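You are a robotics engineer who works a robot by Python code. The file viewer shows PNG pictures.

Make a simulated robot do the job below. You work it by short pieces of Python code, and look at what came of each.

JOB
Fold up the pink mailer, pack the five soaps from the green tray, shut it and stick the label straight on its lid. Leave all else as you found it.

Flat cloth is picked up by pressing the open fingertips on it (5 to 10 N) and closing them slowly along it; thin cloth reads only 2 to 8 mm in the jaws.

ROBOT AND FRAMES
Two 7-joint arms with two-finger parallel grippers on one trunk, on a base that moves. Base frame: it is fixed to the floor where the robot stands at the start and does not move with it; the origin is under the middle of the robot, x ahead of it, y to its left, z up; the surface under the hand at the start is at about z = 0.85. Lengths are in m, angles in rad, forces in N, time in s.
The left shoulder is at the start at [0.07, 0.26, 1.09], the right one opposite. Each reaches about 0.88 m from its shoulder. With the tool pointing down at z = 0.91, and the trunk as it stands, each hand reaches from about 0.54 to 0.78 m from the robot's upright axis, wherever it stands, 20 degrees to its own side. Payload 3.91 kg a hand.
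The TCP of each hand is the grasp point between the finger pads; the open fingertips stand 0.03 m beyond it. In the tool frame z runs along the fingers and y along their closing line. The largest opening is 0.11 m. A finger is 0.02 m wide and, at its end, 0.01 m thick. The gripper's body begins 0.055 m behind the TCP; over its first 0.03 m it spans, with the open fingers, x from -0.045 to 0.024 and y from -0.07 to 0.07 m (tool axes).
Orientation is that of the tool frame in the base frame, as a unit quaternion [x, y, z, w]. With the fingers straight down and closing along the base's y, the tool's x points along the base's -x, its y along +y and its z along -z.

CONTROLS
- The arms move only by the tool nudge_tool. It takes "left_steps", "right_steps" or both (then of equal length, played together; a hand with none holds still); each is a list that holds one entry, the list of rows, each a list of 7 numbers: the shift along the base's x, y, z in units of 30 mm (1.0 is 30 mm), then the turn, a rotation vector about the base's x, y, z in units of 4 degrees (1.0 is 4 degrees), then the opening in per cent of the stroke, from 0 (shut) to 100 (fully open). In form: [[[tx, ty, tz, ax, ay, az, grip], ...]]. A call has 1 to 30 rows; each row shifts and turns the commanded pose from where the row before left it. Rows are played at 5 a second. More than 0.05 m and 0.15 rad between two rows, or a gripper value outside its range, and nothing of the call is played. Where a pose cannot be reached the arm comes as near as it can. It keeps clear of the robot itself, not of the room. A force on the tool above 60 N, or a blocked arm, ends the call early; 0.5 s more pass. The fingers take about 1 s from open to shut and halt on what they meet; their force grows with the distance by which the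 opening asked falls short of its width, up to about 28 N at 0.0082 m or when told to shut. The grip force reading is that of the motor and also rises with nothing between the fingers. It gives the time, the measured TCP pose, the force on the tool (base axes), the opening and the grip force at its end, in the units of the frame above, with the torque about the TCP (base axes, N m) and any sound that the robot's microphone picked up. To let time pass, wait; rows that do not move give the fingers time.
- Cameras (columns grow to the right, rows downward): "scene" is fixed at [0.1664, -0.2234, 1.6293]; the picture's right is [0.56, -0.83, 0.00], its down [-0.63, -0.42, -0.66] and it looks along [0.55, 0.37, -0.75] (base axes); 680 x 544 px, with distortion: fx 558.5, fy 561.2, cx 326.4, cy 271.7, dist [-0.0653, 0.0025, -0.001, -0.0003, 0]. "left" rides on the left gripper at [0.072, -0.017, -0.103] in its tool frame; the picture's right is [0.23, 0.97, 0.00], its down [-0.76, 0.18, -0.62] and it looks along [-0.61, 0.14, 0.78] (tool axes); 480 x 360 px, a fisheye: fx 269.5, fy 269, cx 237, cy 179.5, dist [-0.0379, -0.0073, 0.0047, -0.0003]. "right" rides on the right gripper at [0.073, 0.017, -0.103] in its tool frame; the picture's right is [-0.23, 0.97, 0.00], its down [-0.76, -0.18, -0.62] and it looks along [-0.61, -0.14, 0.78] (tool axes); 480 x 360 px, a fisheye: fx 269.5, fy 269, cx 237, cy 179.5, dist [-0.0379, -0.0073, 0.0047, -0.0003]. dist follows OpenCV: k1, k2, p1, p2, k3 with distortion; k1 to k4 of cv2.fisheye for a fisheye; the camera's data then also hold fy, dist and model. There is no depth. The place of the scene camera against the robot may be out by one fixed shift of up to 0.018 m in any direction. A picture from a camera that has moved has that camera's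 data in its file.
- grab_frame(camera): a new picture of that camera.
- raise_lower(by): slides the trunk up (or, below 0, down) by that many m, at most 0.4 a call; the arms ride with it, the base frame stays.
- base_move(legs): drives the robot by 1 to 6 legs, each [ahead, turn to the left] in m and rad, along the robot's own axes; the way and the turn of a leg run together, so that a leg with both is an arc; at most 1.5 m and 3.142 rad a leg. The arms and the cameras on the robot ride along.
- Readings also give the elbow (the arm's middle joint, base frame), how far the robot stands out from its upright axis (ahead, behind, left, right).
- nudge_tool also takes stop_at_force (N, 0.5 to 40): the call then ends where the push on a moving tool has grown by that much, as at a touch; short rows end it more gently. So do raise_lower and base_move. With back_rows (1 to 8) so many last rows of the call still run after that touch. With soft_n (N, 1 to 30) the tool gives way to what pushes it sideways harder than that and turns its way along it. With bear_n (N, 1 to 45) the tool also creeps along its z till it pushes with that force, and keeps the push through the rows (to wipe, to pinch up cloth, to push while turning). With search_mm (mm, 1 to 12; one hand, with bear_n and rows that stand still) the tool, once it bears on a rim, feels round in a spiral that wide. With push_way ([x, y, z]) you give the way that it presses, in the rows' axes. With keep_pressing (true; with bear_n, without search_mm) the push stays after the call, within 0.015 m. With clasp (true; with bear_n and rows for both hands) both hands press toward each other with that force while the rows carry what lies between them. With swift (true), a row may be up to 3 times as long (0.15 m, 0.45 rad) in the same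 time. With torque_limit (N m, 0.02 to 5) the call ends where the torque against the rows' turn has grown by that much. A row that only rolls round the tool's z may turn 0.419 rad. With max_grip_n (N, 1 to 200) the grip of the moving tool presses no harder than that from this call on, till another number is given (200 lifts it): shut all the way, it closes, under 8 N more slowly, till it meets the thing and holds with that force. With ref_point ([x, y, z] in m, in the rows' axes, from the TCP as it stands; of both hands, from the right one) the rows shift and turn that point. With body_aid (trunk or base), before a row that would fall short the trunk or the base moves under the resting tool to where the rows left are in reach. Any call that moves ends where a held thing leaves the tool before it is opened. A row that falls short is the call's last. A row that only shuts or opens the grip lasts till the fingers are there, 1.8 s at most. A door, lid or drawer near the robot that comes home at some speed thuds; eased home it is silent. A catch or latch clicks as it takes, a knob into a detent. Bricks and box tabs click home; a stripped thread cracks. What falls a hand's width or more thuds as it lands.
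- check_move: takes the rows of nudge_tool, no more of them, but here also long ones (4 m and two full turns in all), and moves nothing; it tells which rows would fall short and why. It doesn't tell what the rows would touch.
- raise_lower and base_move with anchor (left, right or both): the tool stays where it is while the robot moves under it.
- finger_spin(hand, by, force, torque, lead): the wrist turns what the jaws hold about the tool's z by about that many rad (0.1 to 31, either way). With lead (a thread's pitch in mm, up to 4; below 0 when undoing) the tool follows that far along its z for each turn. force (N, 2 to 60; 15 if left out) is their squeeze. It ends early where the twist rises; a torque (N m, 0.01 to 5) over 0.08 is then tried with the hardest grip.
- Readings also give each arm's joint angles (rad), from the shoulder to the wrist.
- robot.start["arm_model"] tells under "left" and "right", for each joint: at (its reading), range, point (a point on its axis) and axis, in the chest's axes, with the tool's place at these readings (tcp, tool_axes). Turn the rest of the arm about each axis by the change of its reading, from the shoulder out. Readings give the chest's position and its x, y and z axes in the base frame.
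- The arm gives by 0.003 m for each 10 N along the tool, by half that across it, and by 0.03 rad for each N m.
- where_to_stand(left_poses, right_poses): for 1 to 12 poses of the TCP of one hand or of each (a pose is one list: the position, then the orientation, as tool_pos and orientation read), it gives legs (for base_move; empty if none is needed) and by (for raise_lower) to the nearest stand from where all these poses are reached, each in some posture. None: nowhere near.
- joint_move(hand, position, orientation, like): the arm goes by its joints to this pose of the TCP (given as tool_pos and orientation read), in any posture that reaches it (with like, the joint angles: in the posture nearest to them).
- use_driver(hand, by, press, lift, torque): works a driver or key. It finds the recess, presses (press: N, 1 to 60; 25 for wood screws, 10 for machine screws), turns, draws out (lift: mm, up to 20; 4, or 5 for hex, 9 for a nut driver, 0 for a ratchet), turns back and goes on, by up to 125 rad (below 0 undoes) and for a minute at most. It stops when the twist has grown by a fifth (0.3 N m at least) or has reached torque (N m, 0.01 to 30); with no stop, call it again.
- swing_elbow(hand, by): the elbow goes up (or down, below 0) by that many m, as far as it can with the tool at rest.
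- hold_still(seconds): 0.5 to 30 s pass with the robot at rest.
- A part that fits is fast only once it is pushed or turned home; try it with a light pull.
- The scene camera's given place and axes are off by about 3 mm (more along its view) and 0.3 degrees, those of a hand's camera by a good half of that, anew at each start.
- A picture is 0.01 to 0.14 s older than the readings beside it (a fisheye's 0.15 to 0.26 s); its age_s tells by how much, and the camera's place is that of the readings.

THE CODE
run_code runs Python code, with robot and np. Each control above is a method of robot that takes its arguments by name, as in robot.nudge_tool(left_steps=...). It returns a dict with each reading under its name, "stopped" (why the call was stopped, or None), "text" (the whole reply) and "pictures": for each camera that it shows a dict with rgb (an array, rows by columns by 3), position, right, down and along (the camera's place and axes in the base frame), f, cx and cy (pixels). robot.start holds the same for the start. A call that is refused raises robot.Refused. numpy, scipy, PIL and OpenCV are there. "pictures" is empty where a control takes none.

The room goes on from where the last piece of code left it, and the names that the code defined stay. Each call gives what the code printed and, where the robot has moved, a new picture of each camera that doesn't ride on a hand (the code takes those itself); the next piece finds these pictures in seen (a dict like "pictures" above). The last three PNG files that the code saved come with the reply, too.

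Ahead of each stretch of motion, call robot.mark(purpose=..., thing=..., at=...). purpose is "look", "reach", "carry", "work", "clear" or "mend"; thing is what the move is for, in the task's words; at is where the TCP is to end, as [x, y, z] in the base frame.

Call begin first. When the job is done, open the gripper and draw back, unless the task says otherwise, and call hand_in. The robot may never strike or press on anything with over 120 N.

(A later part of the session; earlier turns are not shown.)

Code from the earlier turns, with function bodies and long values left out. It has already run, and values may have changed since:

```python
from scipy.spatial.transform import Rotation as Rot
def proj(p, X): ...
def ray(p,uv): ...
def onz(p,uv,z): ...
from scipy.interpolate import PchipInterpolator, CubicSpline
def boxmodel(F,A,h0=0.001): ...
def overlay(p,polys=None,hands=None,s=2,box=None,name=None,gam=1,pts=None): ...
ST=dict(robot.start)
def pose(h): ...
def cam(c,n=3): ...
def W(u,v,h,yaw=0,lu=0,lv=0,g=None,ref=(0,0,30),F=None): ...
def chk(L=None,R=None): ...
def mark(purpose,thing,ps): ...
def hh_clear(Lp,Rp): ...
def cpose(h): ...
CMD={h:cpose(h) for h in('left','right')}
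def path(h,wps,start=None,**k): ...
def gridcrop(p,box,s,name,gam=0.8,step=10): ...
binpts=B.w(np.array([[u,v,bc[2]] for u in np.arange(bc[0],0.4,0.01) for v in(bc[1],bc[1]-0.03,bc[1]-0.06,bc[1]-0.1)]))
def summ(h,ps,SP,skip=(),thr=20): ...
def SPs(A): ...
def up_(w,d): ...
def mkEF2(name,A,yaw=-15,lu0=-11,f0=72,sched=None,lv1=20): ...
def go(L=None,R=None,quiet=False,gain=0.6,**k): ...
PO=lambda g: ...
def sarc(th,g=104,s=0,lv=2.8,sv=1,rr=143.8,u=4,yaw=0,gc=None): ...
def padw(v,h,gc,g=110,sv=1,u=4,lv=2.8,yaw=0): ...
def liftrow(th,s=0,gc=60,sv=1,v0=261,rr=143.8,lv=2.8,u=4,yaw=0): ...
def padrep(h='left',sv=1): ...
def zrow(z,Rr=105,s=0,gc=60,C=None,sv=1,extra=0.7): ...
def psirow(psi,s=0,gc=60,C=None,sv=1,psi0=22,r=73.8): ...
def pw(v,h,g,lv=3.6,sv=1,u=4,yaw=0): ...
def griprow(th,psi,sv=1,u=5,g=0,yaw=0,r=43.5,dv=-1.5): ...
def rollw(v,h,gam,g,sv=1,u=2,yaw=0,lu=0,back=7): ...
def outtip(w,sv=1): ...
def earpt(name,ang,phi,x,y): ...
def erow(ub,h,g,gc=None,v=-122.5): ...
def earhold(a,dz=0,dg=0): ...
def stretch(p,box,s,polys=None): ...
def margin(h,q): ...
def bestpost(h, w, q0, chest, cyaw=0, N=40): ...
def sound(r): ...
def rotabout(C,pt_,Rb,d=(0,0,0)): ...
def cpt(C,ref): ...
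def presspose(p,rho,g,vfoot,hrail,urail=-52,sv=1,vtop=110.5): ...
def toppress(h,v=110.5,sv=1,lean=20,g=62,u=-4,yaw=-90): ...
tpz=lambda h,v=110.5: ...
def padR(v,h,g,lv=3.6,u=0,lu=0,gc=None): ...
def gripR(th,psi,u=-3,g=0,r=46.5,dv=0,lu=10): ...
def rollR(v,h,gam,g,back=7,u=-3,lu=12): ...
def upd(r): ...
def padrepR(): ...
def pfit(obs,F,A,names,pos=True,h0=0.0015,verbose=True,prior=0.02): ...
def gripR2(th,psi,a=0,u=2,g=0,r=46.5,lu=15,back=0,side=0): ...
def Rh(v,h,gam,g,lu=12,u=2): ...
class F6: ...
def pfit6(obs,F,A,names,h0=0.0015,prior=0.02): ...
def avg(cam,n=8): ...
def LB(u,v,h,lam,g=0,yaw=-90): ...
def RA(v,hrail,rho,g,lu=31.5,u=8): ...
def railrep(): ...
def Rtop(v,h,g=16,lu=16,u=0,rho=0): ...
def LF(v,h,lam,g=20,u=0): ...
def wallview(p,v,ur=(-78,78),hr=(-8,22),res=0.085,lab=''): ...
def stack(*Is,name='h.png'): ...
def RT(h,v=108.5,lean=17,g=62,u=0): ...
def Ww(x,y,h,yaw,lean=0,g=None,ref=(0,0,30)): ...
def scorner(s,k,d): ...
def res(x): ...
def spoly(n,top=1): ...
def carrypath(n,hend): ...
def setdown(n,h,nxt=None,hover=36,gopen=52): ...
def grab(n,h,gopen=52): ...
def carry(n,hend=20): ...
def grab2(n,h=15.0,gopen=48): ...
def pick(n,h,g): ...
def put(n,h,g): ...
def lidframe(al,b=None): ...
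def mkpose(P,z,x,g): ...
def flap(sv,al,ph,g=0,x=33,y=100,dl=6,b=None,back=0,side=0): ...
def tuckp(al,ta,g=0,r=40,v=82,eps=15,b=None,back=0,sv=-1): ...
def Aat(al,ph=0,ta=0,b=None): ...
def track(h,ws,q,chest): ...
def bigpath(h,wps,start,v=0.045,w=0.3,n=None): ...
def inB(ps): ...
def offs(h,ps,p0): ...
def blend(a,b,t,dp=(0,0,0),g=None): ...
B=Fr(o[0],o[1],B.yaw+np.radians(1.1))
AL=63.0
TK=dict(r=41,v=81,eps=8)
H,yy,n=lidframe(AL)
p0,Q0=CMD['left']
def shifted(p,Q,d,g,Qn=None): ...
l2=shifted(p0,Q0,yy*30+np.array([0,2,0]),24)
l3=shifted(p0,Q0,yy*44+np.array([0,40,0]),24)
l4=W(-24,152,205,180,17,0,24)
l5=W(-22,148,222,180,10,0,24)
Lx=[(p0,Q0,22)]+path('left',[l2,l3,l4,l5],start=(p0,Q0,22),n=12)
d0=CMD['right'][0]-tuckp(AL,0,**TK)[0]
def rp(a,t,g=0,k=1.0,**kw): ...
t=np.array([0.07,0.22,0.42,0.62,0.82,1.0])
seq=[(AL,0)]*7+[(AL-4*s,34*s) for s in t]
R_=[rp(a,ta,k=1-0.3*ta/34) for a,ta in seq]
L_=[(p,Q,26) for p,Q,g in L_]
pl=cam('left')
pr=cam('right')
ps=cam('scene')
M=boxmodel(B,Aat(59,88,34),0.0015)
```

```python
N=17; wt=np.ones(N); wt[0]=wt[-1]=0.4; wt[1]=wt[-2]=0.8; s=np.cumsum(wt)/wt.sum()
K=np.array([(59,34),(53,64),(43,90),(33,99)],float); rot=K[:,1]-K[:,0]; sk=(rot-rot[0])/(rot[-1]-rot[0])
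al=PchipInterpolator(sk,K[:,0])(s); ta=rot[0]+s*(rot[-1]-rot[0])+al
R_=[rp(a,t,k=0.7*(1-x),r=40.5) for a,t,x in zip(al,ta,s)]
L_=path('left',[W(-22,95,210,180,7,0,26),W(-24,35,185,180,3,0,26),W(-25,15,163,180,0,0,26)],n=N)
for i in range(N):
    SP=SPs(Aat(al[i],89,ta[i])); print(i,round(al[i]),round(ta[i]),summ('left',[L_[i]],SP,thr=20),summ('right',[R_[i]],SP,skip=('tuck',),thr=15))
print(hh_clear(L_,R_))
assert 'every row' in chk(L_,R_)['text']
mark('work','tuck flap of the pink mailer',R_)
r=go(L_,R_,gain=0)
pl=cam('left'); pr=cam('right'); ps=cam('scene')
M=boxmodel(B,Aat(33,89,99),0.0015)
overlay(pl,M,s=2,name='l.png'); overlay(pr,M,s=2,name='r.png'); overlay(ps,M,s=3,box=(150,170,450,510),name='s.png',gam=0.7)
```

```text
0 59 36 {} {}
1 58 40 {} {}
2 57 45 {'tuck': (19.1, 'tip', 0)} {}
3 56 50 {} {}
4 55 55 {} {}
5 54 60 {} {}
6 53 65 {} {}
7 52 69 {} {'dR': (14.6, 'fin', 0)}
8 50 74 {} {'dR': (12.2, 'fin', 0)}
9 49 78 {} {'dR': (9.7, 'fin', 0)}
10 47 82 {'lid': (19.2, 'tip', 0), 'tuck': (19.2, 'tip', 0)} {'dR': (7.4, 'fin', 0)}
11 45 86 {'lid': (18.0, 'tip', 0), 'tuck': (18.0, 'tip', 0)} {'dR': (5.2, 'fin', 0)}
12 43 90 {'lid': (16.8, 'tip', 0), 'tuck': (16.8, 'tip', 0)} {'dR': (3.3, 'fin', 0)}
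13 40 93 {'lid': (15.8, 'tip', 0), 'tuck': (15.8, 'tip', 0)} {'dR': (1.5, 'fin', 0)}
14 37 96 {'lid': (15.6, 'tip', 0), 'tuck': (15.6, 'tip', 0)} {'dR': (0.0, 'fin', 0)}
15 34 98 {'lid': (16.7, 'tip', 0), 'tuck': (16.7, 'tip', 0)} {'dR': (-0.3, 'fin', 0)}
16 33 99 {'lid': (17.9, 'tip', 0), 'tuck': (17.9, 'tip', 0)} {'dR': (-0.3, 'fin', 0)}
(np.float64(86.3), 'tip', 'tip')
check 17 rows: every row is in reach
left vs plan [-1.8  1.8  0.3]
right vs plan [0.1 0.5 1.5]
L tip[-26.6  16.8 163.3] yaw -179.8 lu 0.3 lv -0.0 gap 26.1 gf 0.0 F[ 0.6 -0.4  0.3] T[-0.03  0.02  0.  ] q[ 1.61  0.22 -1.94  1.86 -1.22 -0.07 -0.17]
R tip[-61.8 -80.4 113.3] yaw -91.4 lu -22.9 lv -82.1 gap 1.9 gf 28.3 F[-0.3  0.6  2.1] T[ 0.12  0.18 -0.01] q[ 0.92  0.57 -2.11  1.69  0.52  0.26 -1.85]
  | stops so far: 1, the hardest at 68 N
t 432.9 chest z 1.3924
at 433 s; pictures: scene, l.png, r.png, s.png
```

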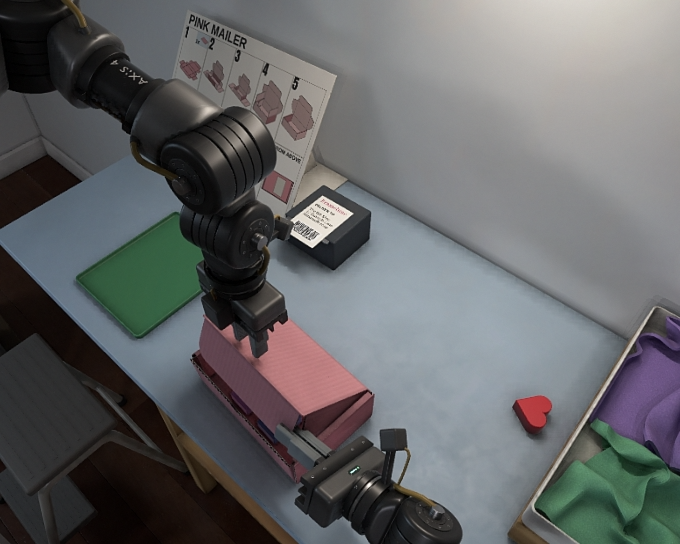

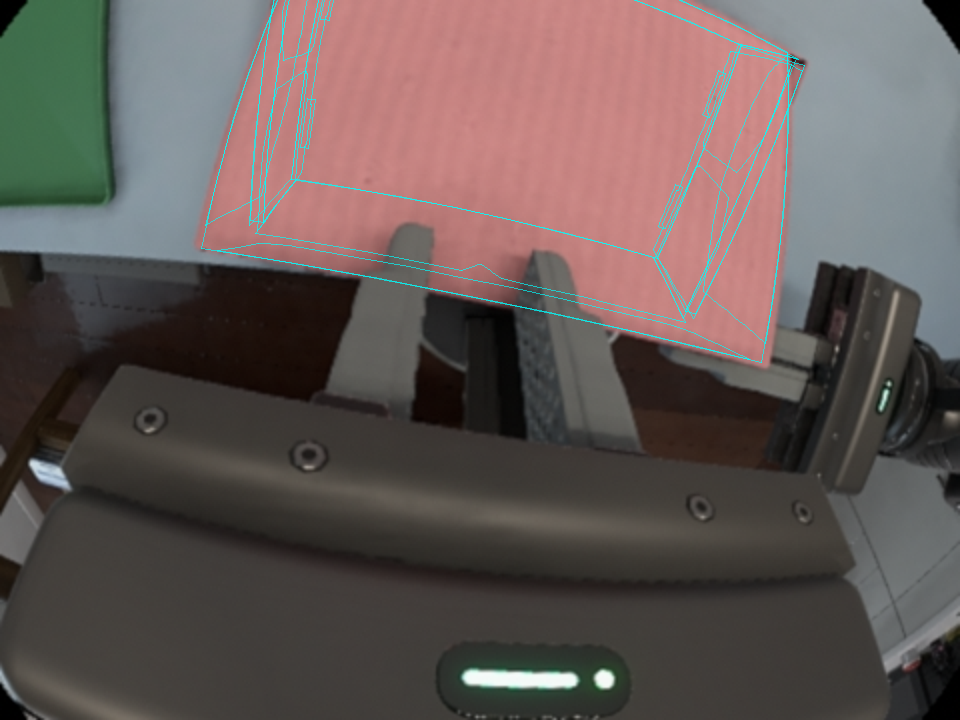

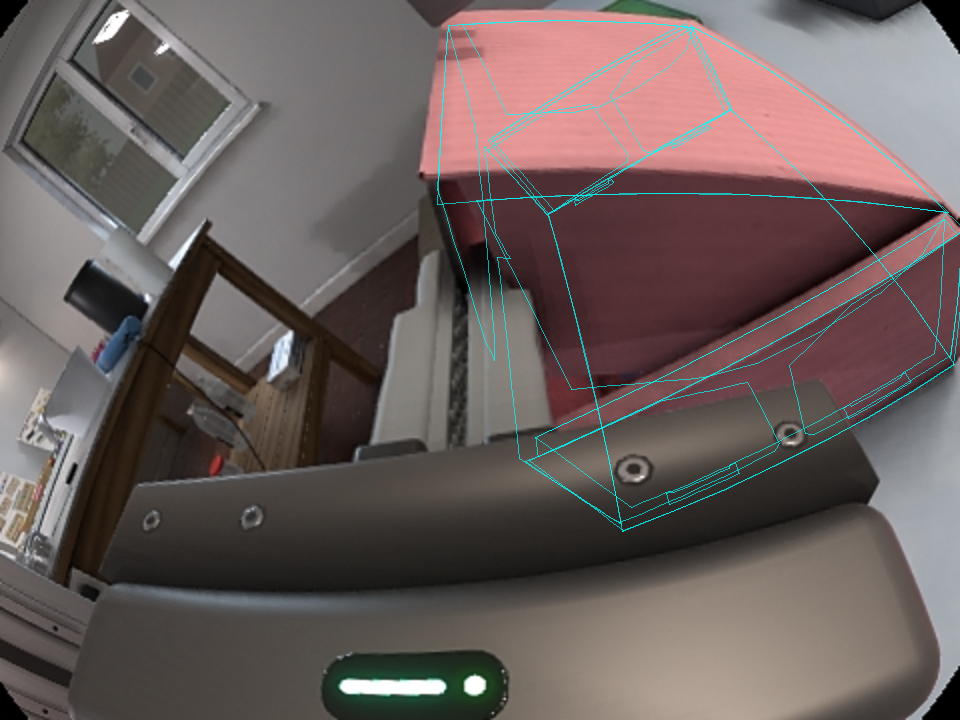

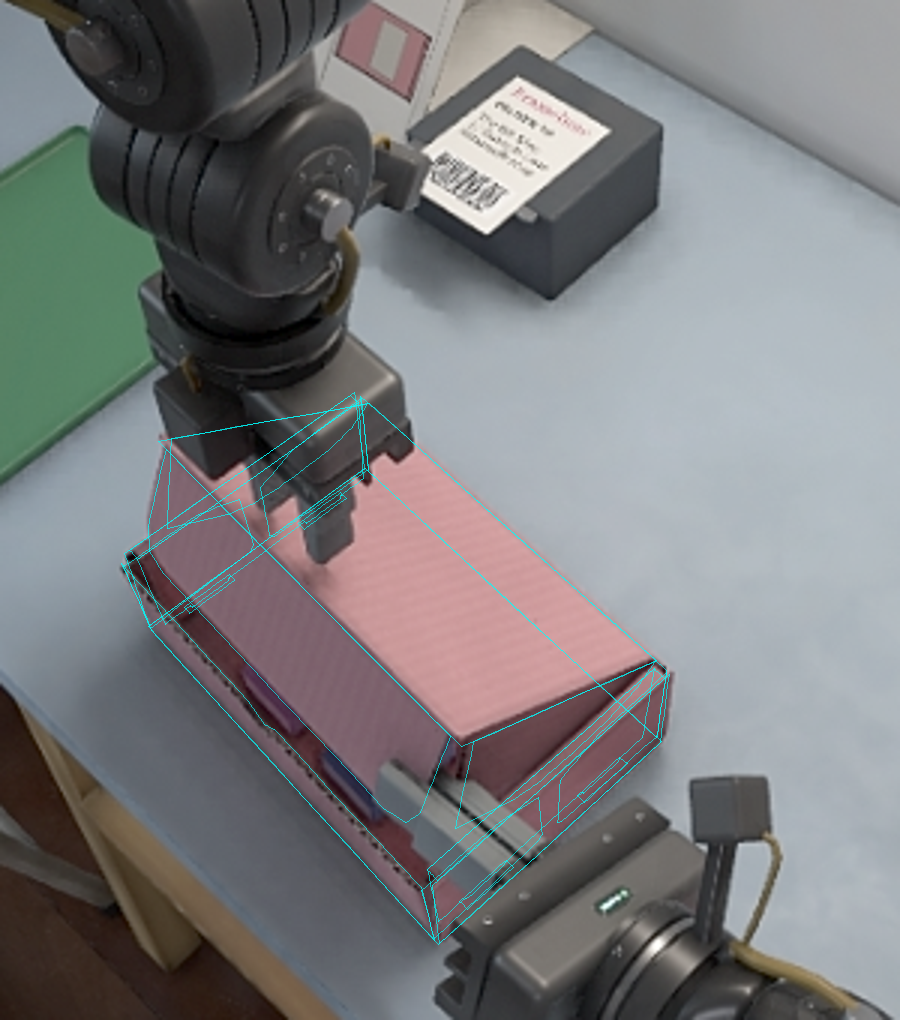

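```python
gridcrop(pr,(200,70,330,230),7,'g2.png',0.55)
overlay(ps,None,s=7,box=(180,320,330,490),name='g1.png',gam=0.6)
p,Q=pose('right'); tip=p+Q[:,2]*0.03
nrm=B.R.T@Q[:,1]; t0=np.array(B.l(tip))*1000; print(nrm.round(3),t0.round(1))
# flap plane u at given v,h
for v in(-82,0,82): print(v,[round(t0[0]-(nrm[1]*(v-t0[1])+nrm[2]*(h-t0[2]))/nrm[0],1) for h in(150,92)])
```

```text
[ 0.911 -0.003 -0.412] [-61.8 -80.4 113.3]
-82 [np.float64(-45.2), np.float64(-71.4)]
0 [np.float64(-44.9), np.float64(-71.1)]
82 [np.float64(-44.6), np.float64(-70.8)]
at 433 s; pictures: g2.png, g1.png
```

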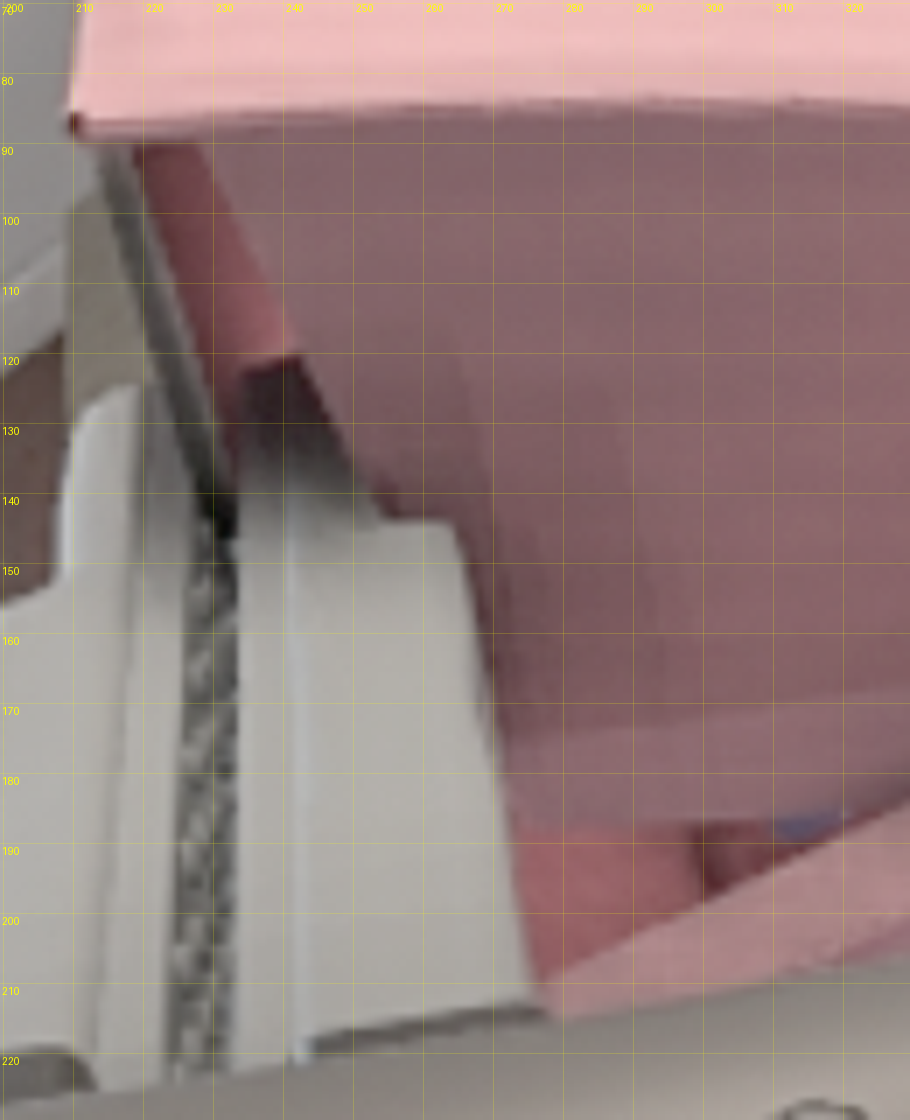

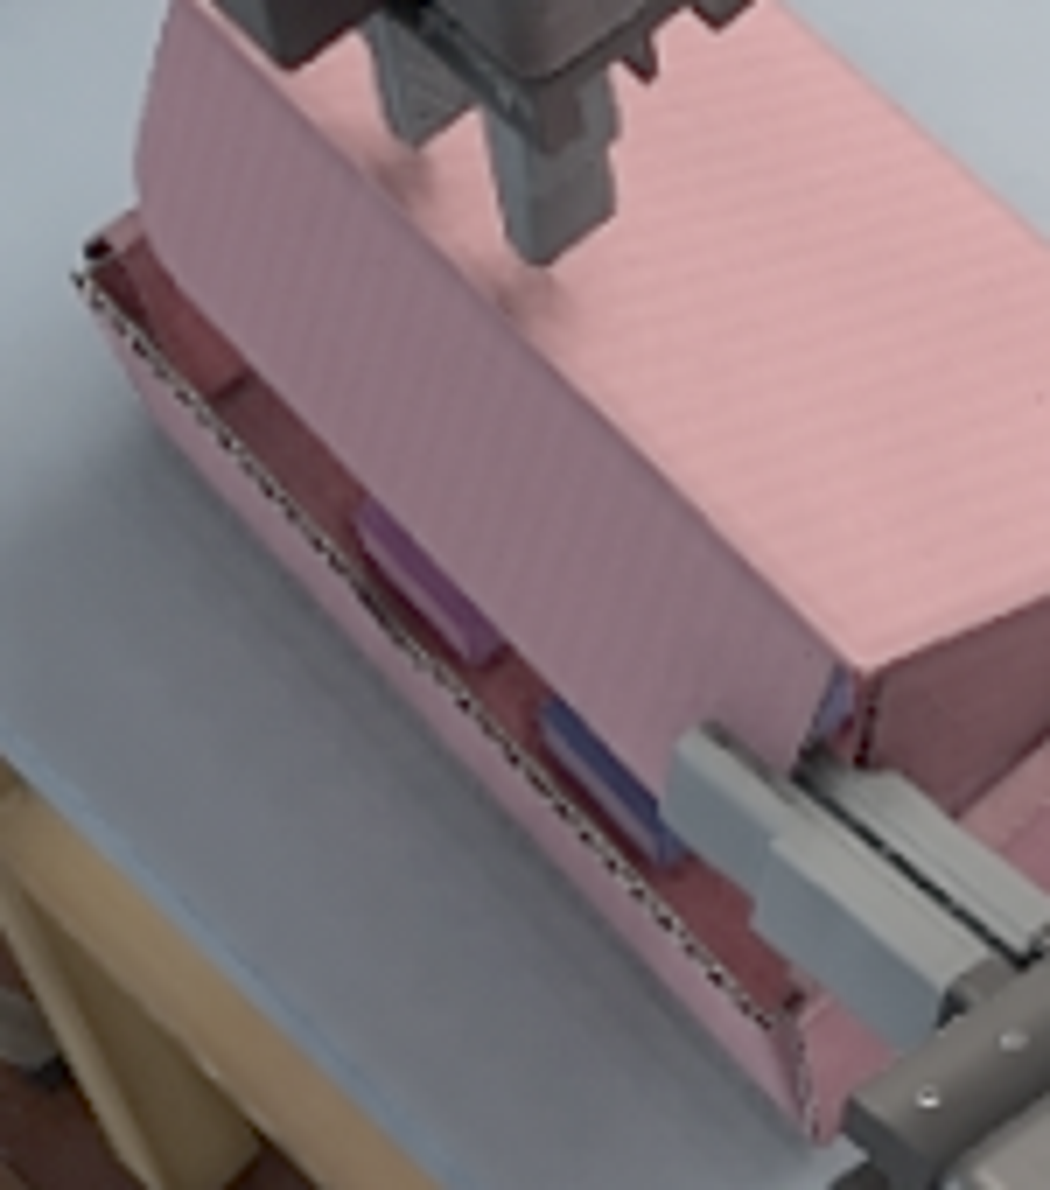

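```python
def c7(x,y): return (180+x/7-0.5,320+y/7-0.5)
for xy in[(200,305),(480,615),(660,805)]:
    d=ray(ps,c7(*xy)); d=d[1] if isinstance(d,tuple) else d; o=ps['position']
    s=((tip-Q[:,1]*0.0012-o)@Q[:,1])/(d@Q[:,1]); print('tip edge',(np.array(B.l(o+s*d))*1000).round(1))
for xy in[(215,15),(560,370),(830,650)]:
    d=ray(ps,c7(*xy)); d=d[1] if isinstance(d,tuple) else d; o=ps['position']
    s=((tip-Q[:,1]*0.0012-o)@Q[:,1])/(d@Q[:,1]); print('crease',(np.array(B.l(o+s*d))*1000).round(1))
for xy in[(85,280),(250,465),(440,675),(620,865),(765,1022)]:
    print('front top',(np.array(B.l(onz(ps,c7(*xy),0.85+0.0703)))*1000).round(1))
# scene camera check on the outer finger's corner
for loc in[(0.01,-0.0011-0.010,0.03),(0.01,-0.0011,0.03),(-0.01,-0.0111,0.03)]:
    X=p+Q@np.array(loc); print(((proj(ps,X)+0.5-[180,320])*7).round(0))
```

```text
tip edge [[-70.8  71.8  94.9]]
tip edge [[-71.9 -21.4  93.3]]
tip edge [[-71.9 -75.5  93.8]]
crease [[-44.1  87.7 153.9]]
crease [[-44.8 -21.4 153.1]]
crease [[-45.7 -97.3 151.9]]
front top [-79.1 109.   70.3]
front top [-79.8  48.7  70.3]
front top [-80.2 -15.2  70.3]
front top [-79.6 -70.1  70.3]
front top [ -79.7 -112.5   70.3]
[676. 724.]
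[716. 702.]
[659. 807.]
at 433 s; pictures: none, as the robot has not moved
```

```python
def rotv(w,u,h,deg):
    c=B.w(np.array([u,0,h])/1000.); Rm=Rot.from_rotvec(B.R[:,1]*np.radians(deg)).as_matrix()
    return (c+Rm@(w[0]-c),Rm@w[1],w[2])
R0=(*CMD['right'],0)
das=[0.8,2.6,4.8,7.0,9.0,10.7,11.9,12.5,12.5]; dts=[0,0,0,0,0,0,0.8,2.6,4.0]
R_=[rotv(rotv(R0,-43.5,151.5,dt),76.2,69.5,-da) for da,dt in zip(das,dts)]
inB(R_[-1:])
aE=34.4-12.5; hl=69.5+(76.2+36.5)*np.tan(np.radians(aE))+1.3; print('lid top under finger',hl)
L0=cpose('left'); s=np.array([0.05,0.17,0.33,0.5,0.67,0.82,0.93,0.98,1.0])
L_=[(CMD['left'][0]+B.R@np.array([0,-12*x,(hl+0.5-163.3)*x])/1000,CMD['left'][1],26) for x in s]
for i,da in enumerate(das):
    SP=SPs(Aat(34.4-da,88,100-dts[i])); print(i,summ('left',[L_[i]],SP,thr=20),summ('right',[R_[i]],SP,skip=('tuck',),thr=10))
c=chk(L_,R_)
```

```text
[-70.7 -81.   81.3] [-0.04  0.99 -0.13] [0.26 0.14 0.95] 0
lid top under finger 116.10510951652584
0 {'lid': (14.5, 'tip', 0), 'tuck': (14.5, 'tip', 0)} {'dR': (-0.8, 'fin', 0)}
1 {'lid': (14.1, 'tip', 0), 'tuck': (15.1, 'tip', 0)} {'dR': (-0.8, 'fin', 0)}
2 {'lid': (13.2, 'tip', 0), 'tuck': (16.2, 'tip', 0)} {'dR': (-0.8, 'fin', 0)}
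3 {'lid': (11.3, 'tip', 0), 'tuck': (17.9, 'tip', 0)} {'dR': (-0.8, 'fin', 0)}
4 {'lid': (8.5, 'tip', 0), 'tuck': (19.8, 'tip', 0)} {'dR': (-0.8, 'fin', 0), 'sR': (9.0, 'fin', 0), 'aR': (8.1, 'fin', 0), 'iR': (8.1, 'fin', 0)}
5 {'lid': (6.6, 'tip', 0)} {'f': (7.0, 'tip', 0), 'eFR': (9.2, 'fin', 0), 'dR': (-0.8, 'fin', 0), 'sR': (5.2, 'fin', 0), 'aR': (4.4, 'fin', 0), 'iR': (4.4, 'fin', 0)}
6 {'lid': (3.8, 'tip', 0)} {'f': (4.0, 'tip', 0), 'eFR': (6.3, 'fin', 0), 'dR': (-0.7, 'fin', 0), 'sR': (2.6, 'fin', 0), 'aR': (1.6, 'fin', 0), 'iR': (1.6, 'fin', 0)}
7 {'lid': (2.8, 'tip', 0)} {'f': (2.6, 'tip', 0), 'eFR': (5.0, 'fin', 0), 'dR': (0.4, 'fin', 0), 'sR': (1.0, 'fin', 0), 'aR': (0.6, 'fin', 0), 'iR': (0.6, 'fin', 0)}
8 {'lid': (2.0, 'tip', 0)} {'f': (2.8, 'tip', 0), 'eFR': (4.9, 'fin', 0), 'dR': (1.1, 'fin', 0), 'sR': (1.2, 'fin', 0), 'aR': (0.3, 'fin', 0), 'iR': (0.3, 'fin', 0)}
check 9 rows: every row is in reach
at 433 s; pictures: scene
```

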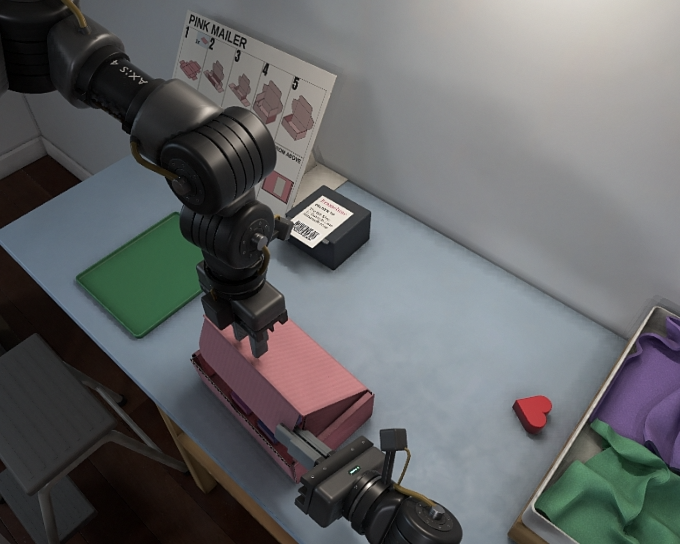

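```python
das=np.array([0.8,2.6,4.8,7.0,9.0,10.6,11.6,12.0,12.0])
R_=[rotv(rotv(R0,-43.5,151.5,dt),76.2,69.5,-da) for da,dt in zip(das,dts)]
aE=34.4-12.0; hl=69.5+(76.2+36.5)*np.tan(np.radians(aE))+1.3
L_=[(CMD['left'][0]+B.R@np.array([0,-12*x,(hl-163.3)*x])/1000,CMD['left'][1],26) for x in s]
assert 'every row' in chk(L_,R_)['text']
mark('work','lid of the pink mailer',R_)
r=go(L_,R_,gain=0,stop_at_force=7)
pl=cam('left'); pr=cam('right'); ps=cam('scene')
M=boxmodel(B,Aat(22.4,89,96),0.0015)
overlay(pl,M,s=2,name='l.png'); overlay(pr,None,s=2,name='r.png',gam=0.7); overlay(ps,None,s=6,box=(180,310,350,490),name='s.png',gam=0.6)
```

```text
check 9 rows: every row is in reach
left vs plan [-1.3  1.   1.4]
right vs plan [-0.5  1.2 -0. ]
L tip[-25.9   4.1 119. ] yaw -179.9 lu 0.3 lv -0.2 gap 26.7 gf 0.2 F[1.1 0.5 2.2] T[ 0.03 -0.01 -0.01] q[ 1.52  0.17 -1.99  1.77 -1.16 -0.13 -0.21]
R tip[-70.9 -79.8  82.5] yaw -92.6 lu -13.7 lv -81.9 gap 1.9 gf 28.2 F[ 0.1 -0.3  1.8] T[-0.5   0.07  0.11] q[ 0.87  0.52 -2.15  1.61  0.59  0.26 -1.99]
  | stops so far: 1, the hardest at 68 N
t 435.7 chest z 1.3928
at 436 s; pictures: scene, l.png, r.png, s.png
```

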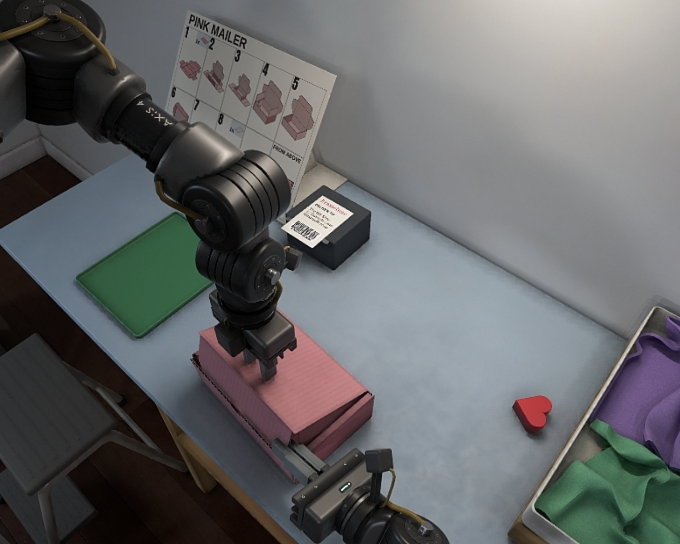

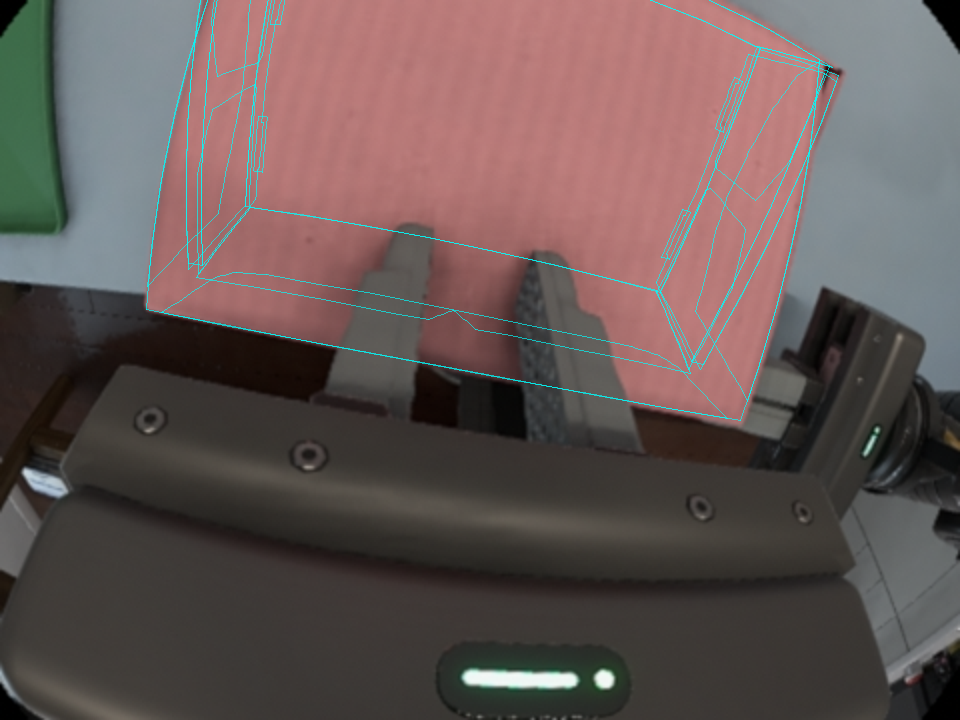

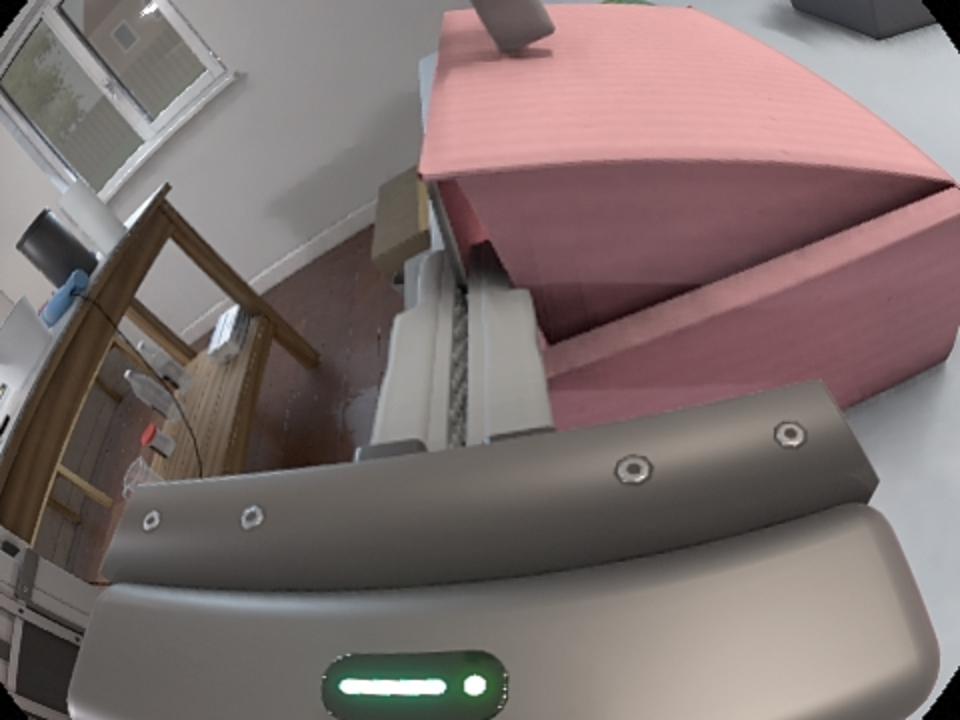

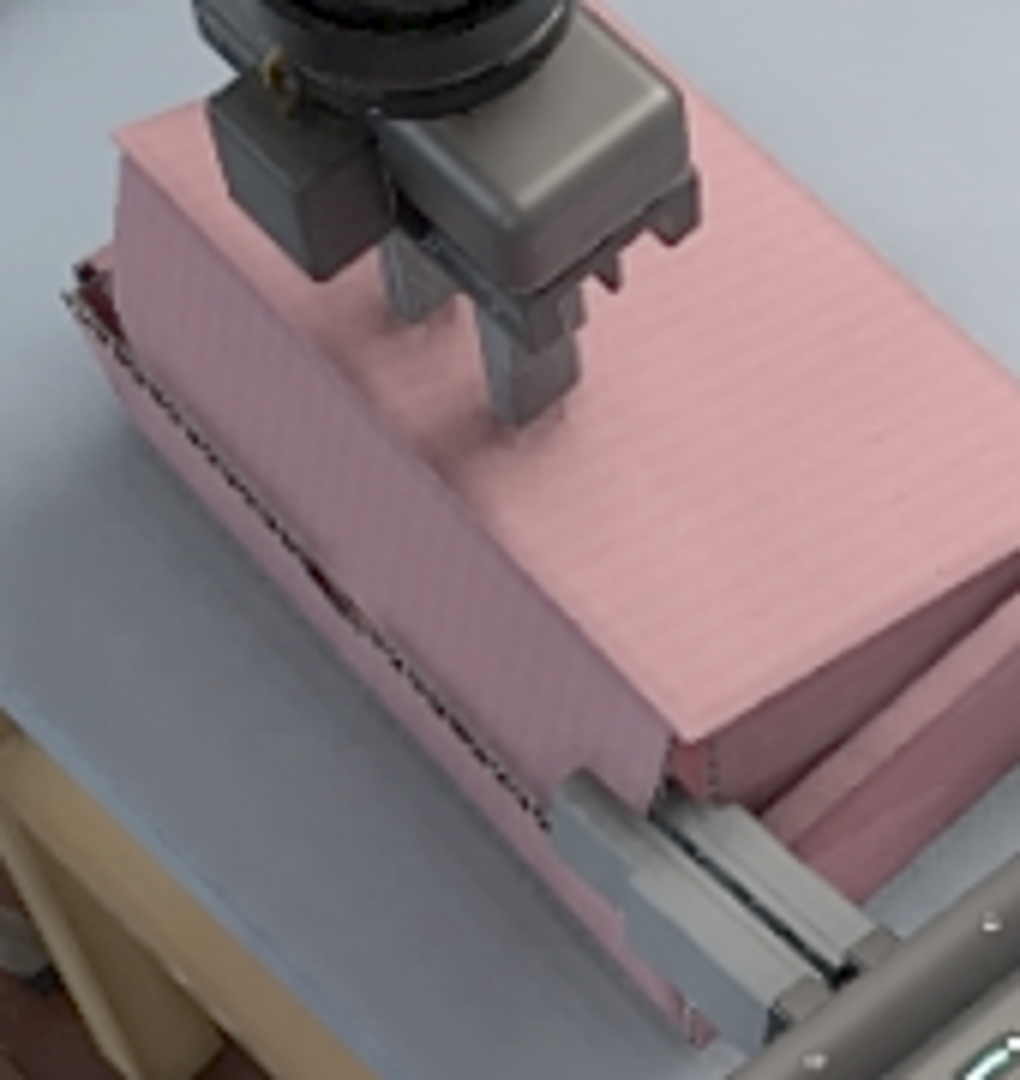

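```python
p0,Q0=CMD['right']
R_=[(p0,Q0,8)]+[(p0-Q0[:,2]*d/1000+np.array([0,0,min(d,10)*0.00012]),Q0,8) for d in(3,10,20,31,41,48)]
assert 'every row' in chk(None,R_)['text']
mark('clear','tuck flap of the pink mailer',R_)
r=go(None,R_,gain=0)
pl=cam('left'); pr=cam('right'); ps=cam('scene')
overlay(pl,M,s=2,name='l.png'); overlay(pr,None,s=2,name='r.png',gam=0.7); overlay(ps,None,s=6,box=(180,310,350,490),name='s.png',gam=0.6)
```

```text
check 7 rows: every row is in reach
right vs plan [-0.2  1.2  0.1]
L tip[-27.3   2.9 119.7] yaw -179.9 lu 0.2 lv -0.0 gap 26.1 gf 0.1 F[0.  0.8 3. ] T[ 0.01  0.06 -0.01] q[ 1.52  0.17 -1.99  1.77 -1.16 -0.13 -0.21]
R tip[ -68.8 -127.4   90.4] yaw -90.5 lu -15.4 lv -82.2 gap 7.6 gf 0.1 F[ 1.1 -0.5  0.1] T[-0.02 -0.01  0.03] q[ 0.88  0.64 -2.17  1.67  0.6   0.33 -2.02]
  | stops so far: 1, the hardest at 68 N
t 438.1 chest z 1.3927
at 438 s; pictures: scene, l.png, r.png, s.png
```

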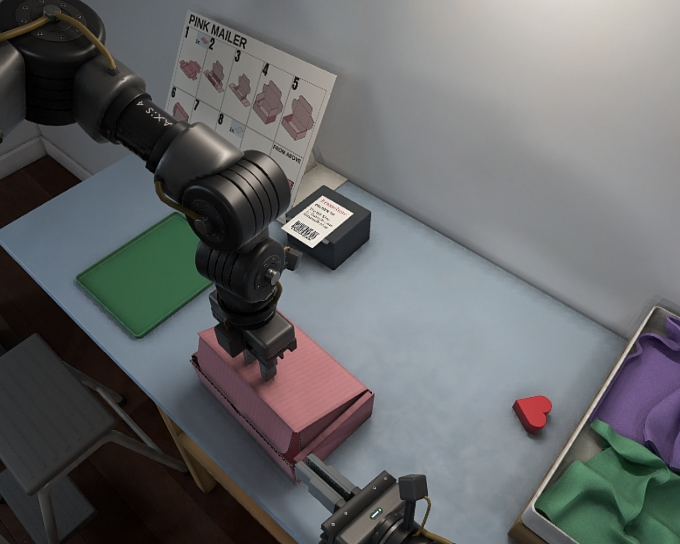

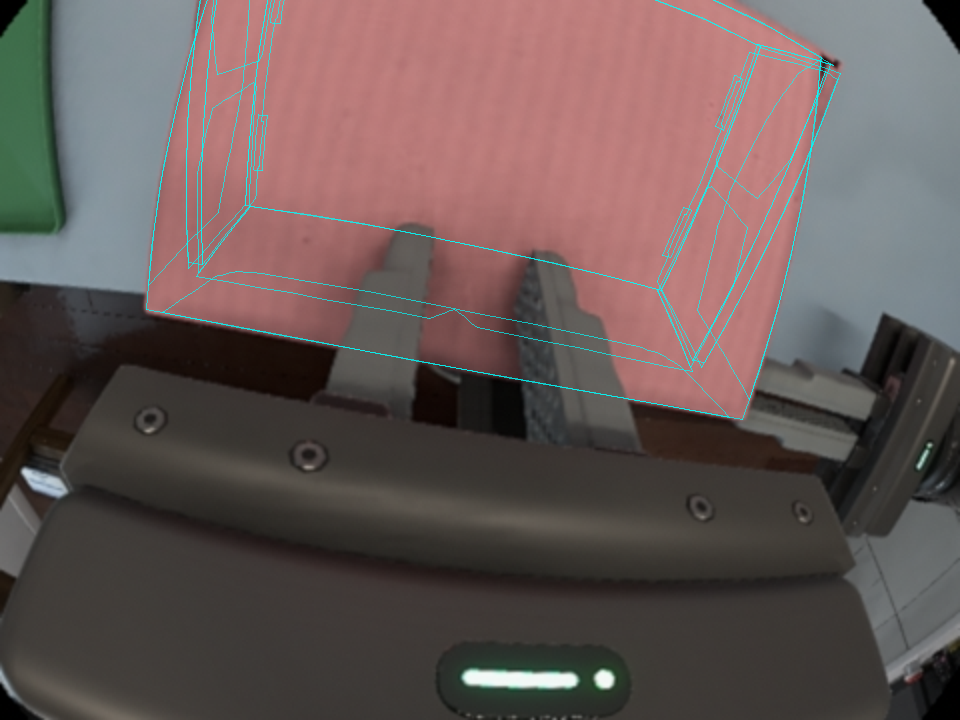

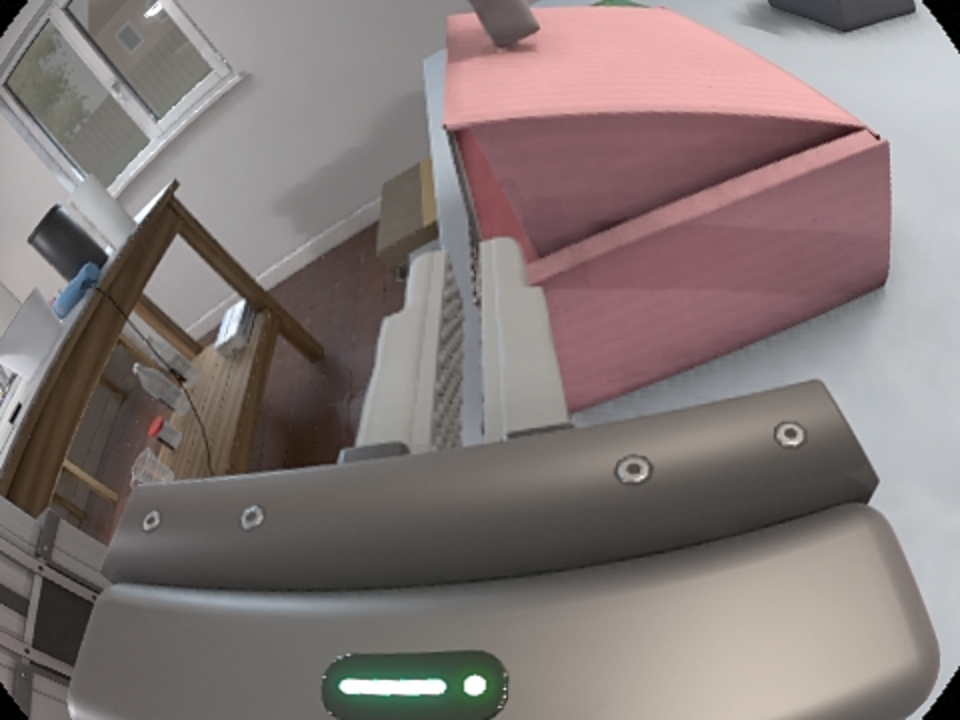

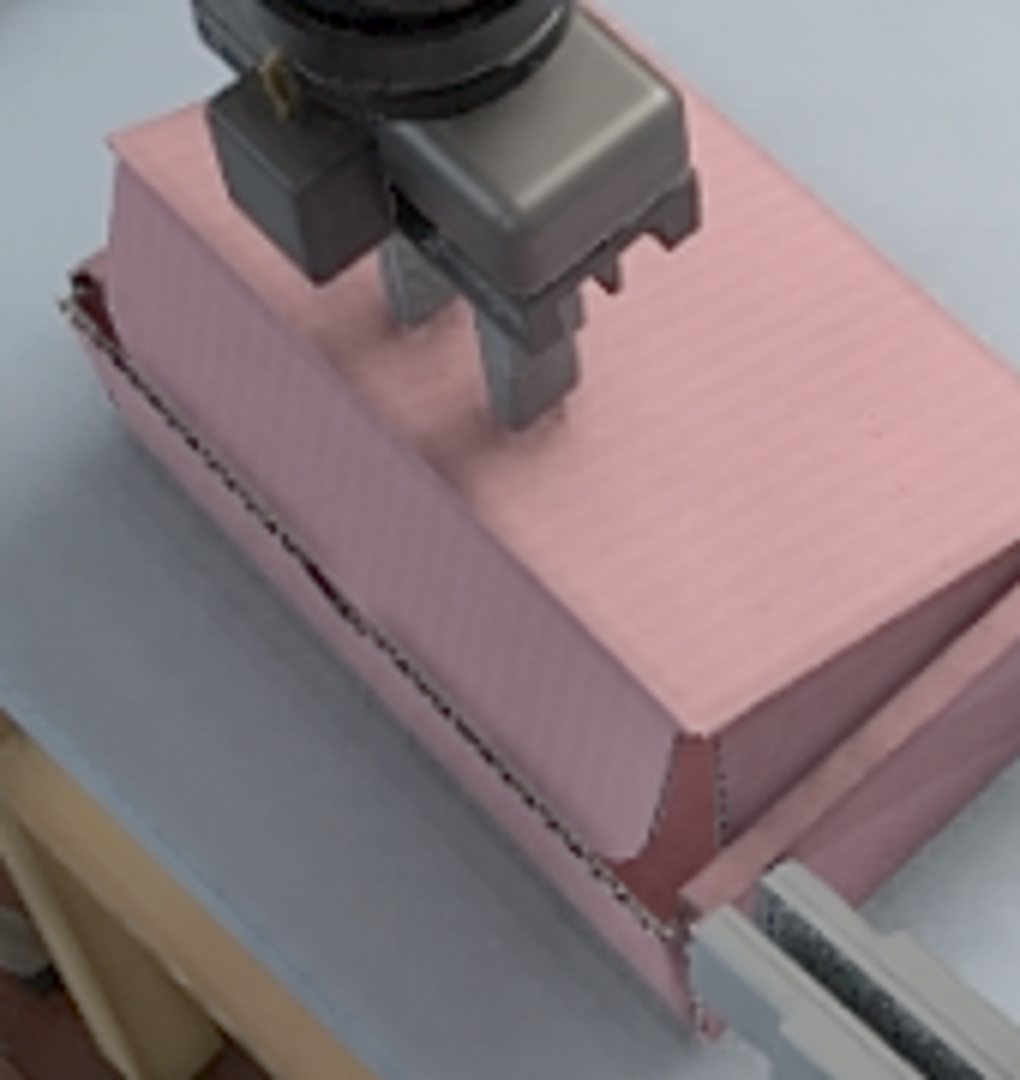

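```python
c0=np.array(B.l(CMD['left'][0]+CMD['left'][1][:,2]*0.03))*1000; print(c0)
angs=np.array([22.8,20.5,17.8,15,12.2,9.4,6.6,4.2,2.2,0.6,-0.8,-2.2,-3.6])
L_=[]
for a in angs:
    du=-124.1*(np.cos(np.radians(max(a,0)))-np.cos(np.radians(23.9))); h=69.5+124.1*np.sin(np.radians(a))-1.4
    L_.append((CMD['left'][0]+B.R@np.array([du,0,h-c0[2]])/1000,CMD['left'][1],26))
inB(L_[-4:])
assert 'every row' in chk(L_,None)['text']
mark('work','lid of the pink mailer',L_[-3])
r=go(L_,None,gain=0,stop_at_force=12)
pl=cam('left'); pr=cam('right'); ps=cam('scene')
M=boxmodel(B,Aat(0,90,88),0.0015)
overlay(pl,None,s=2,name='l.png'); overlay(pr,None,s=2,name='r.png',gam=0.7); overlay(ps,None,s=5,box=(180,290,390,490),name='s.png',gam=0.6)
```

```text
[-25.           3.         116.95158797]
[-35.6   3.   69.4] [-0. -0. -1.] [ 1. -0. -0.] 26
[-35.6   3.   66.4] [-0. -0. -1.] [ 1. -0. -0.] 26
[-35.6   3.   63.3] [-0. -0. -1.] [ 1. -0. -0.] 26
[-35.6   3.   60.3] [-0. -0. -1.] [ 1. -0. -0.] 26
check 13 rows: every row is in reach
>>> ["stopped in row 13 (left hand): the force on the tool changed by as much as was asked; the commanded pose now lies on the row's line, as far along as the tool got"]
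left vs plan [-1.9  2.2  8.6]
STOPPED: stopped in row 13 (left hand): the force on the tool changed by as much as was asked; the commanded pose now lies on the row's line, as far along as the tool got
L tip[-37.4   5.2  68.9] yaw -179.9 lu 0.2 lv -0.0 gap 26.1 gf 0.1 F[0.1 0.3 1.2] T[-0.04 -0.02  0.02] q[ 1.42  0.16 -2.04  1.71 -1.1  -0.21 -0.26]
R tip[ -68.8 -127.5   90.6] yaw -91.7 lu -14.2 lv -82.3 gap 7.6 gf 0.1 F[ 0.1 -0.3 -0.3] T[ 0.   -0.01  0.  ] q[ 0.88  0.64 -2.17  1.67  0.6   0.33 -2.02]
  | stops so far: 1, the hardest at 68 N
t 441.6 chest z 1.3926
at 442 s; pictures: scene, l.png, r.png, s.png
```

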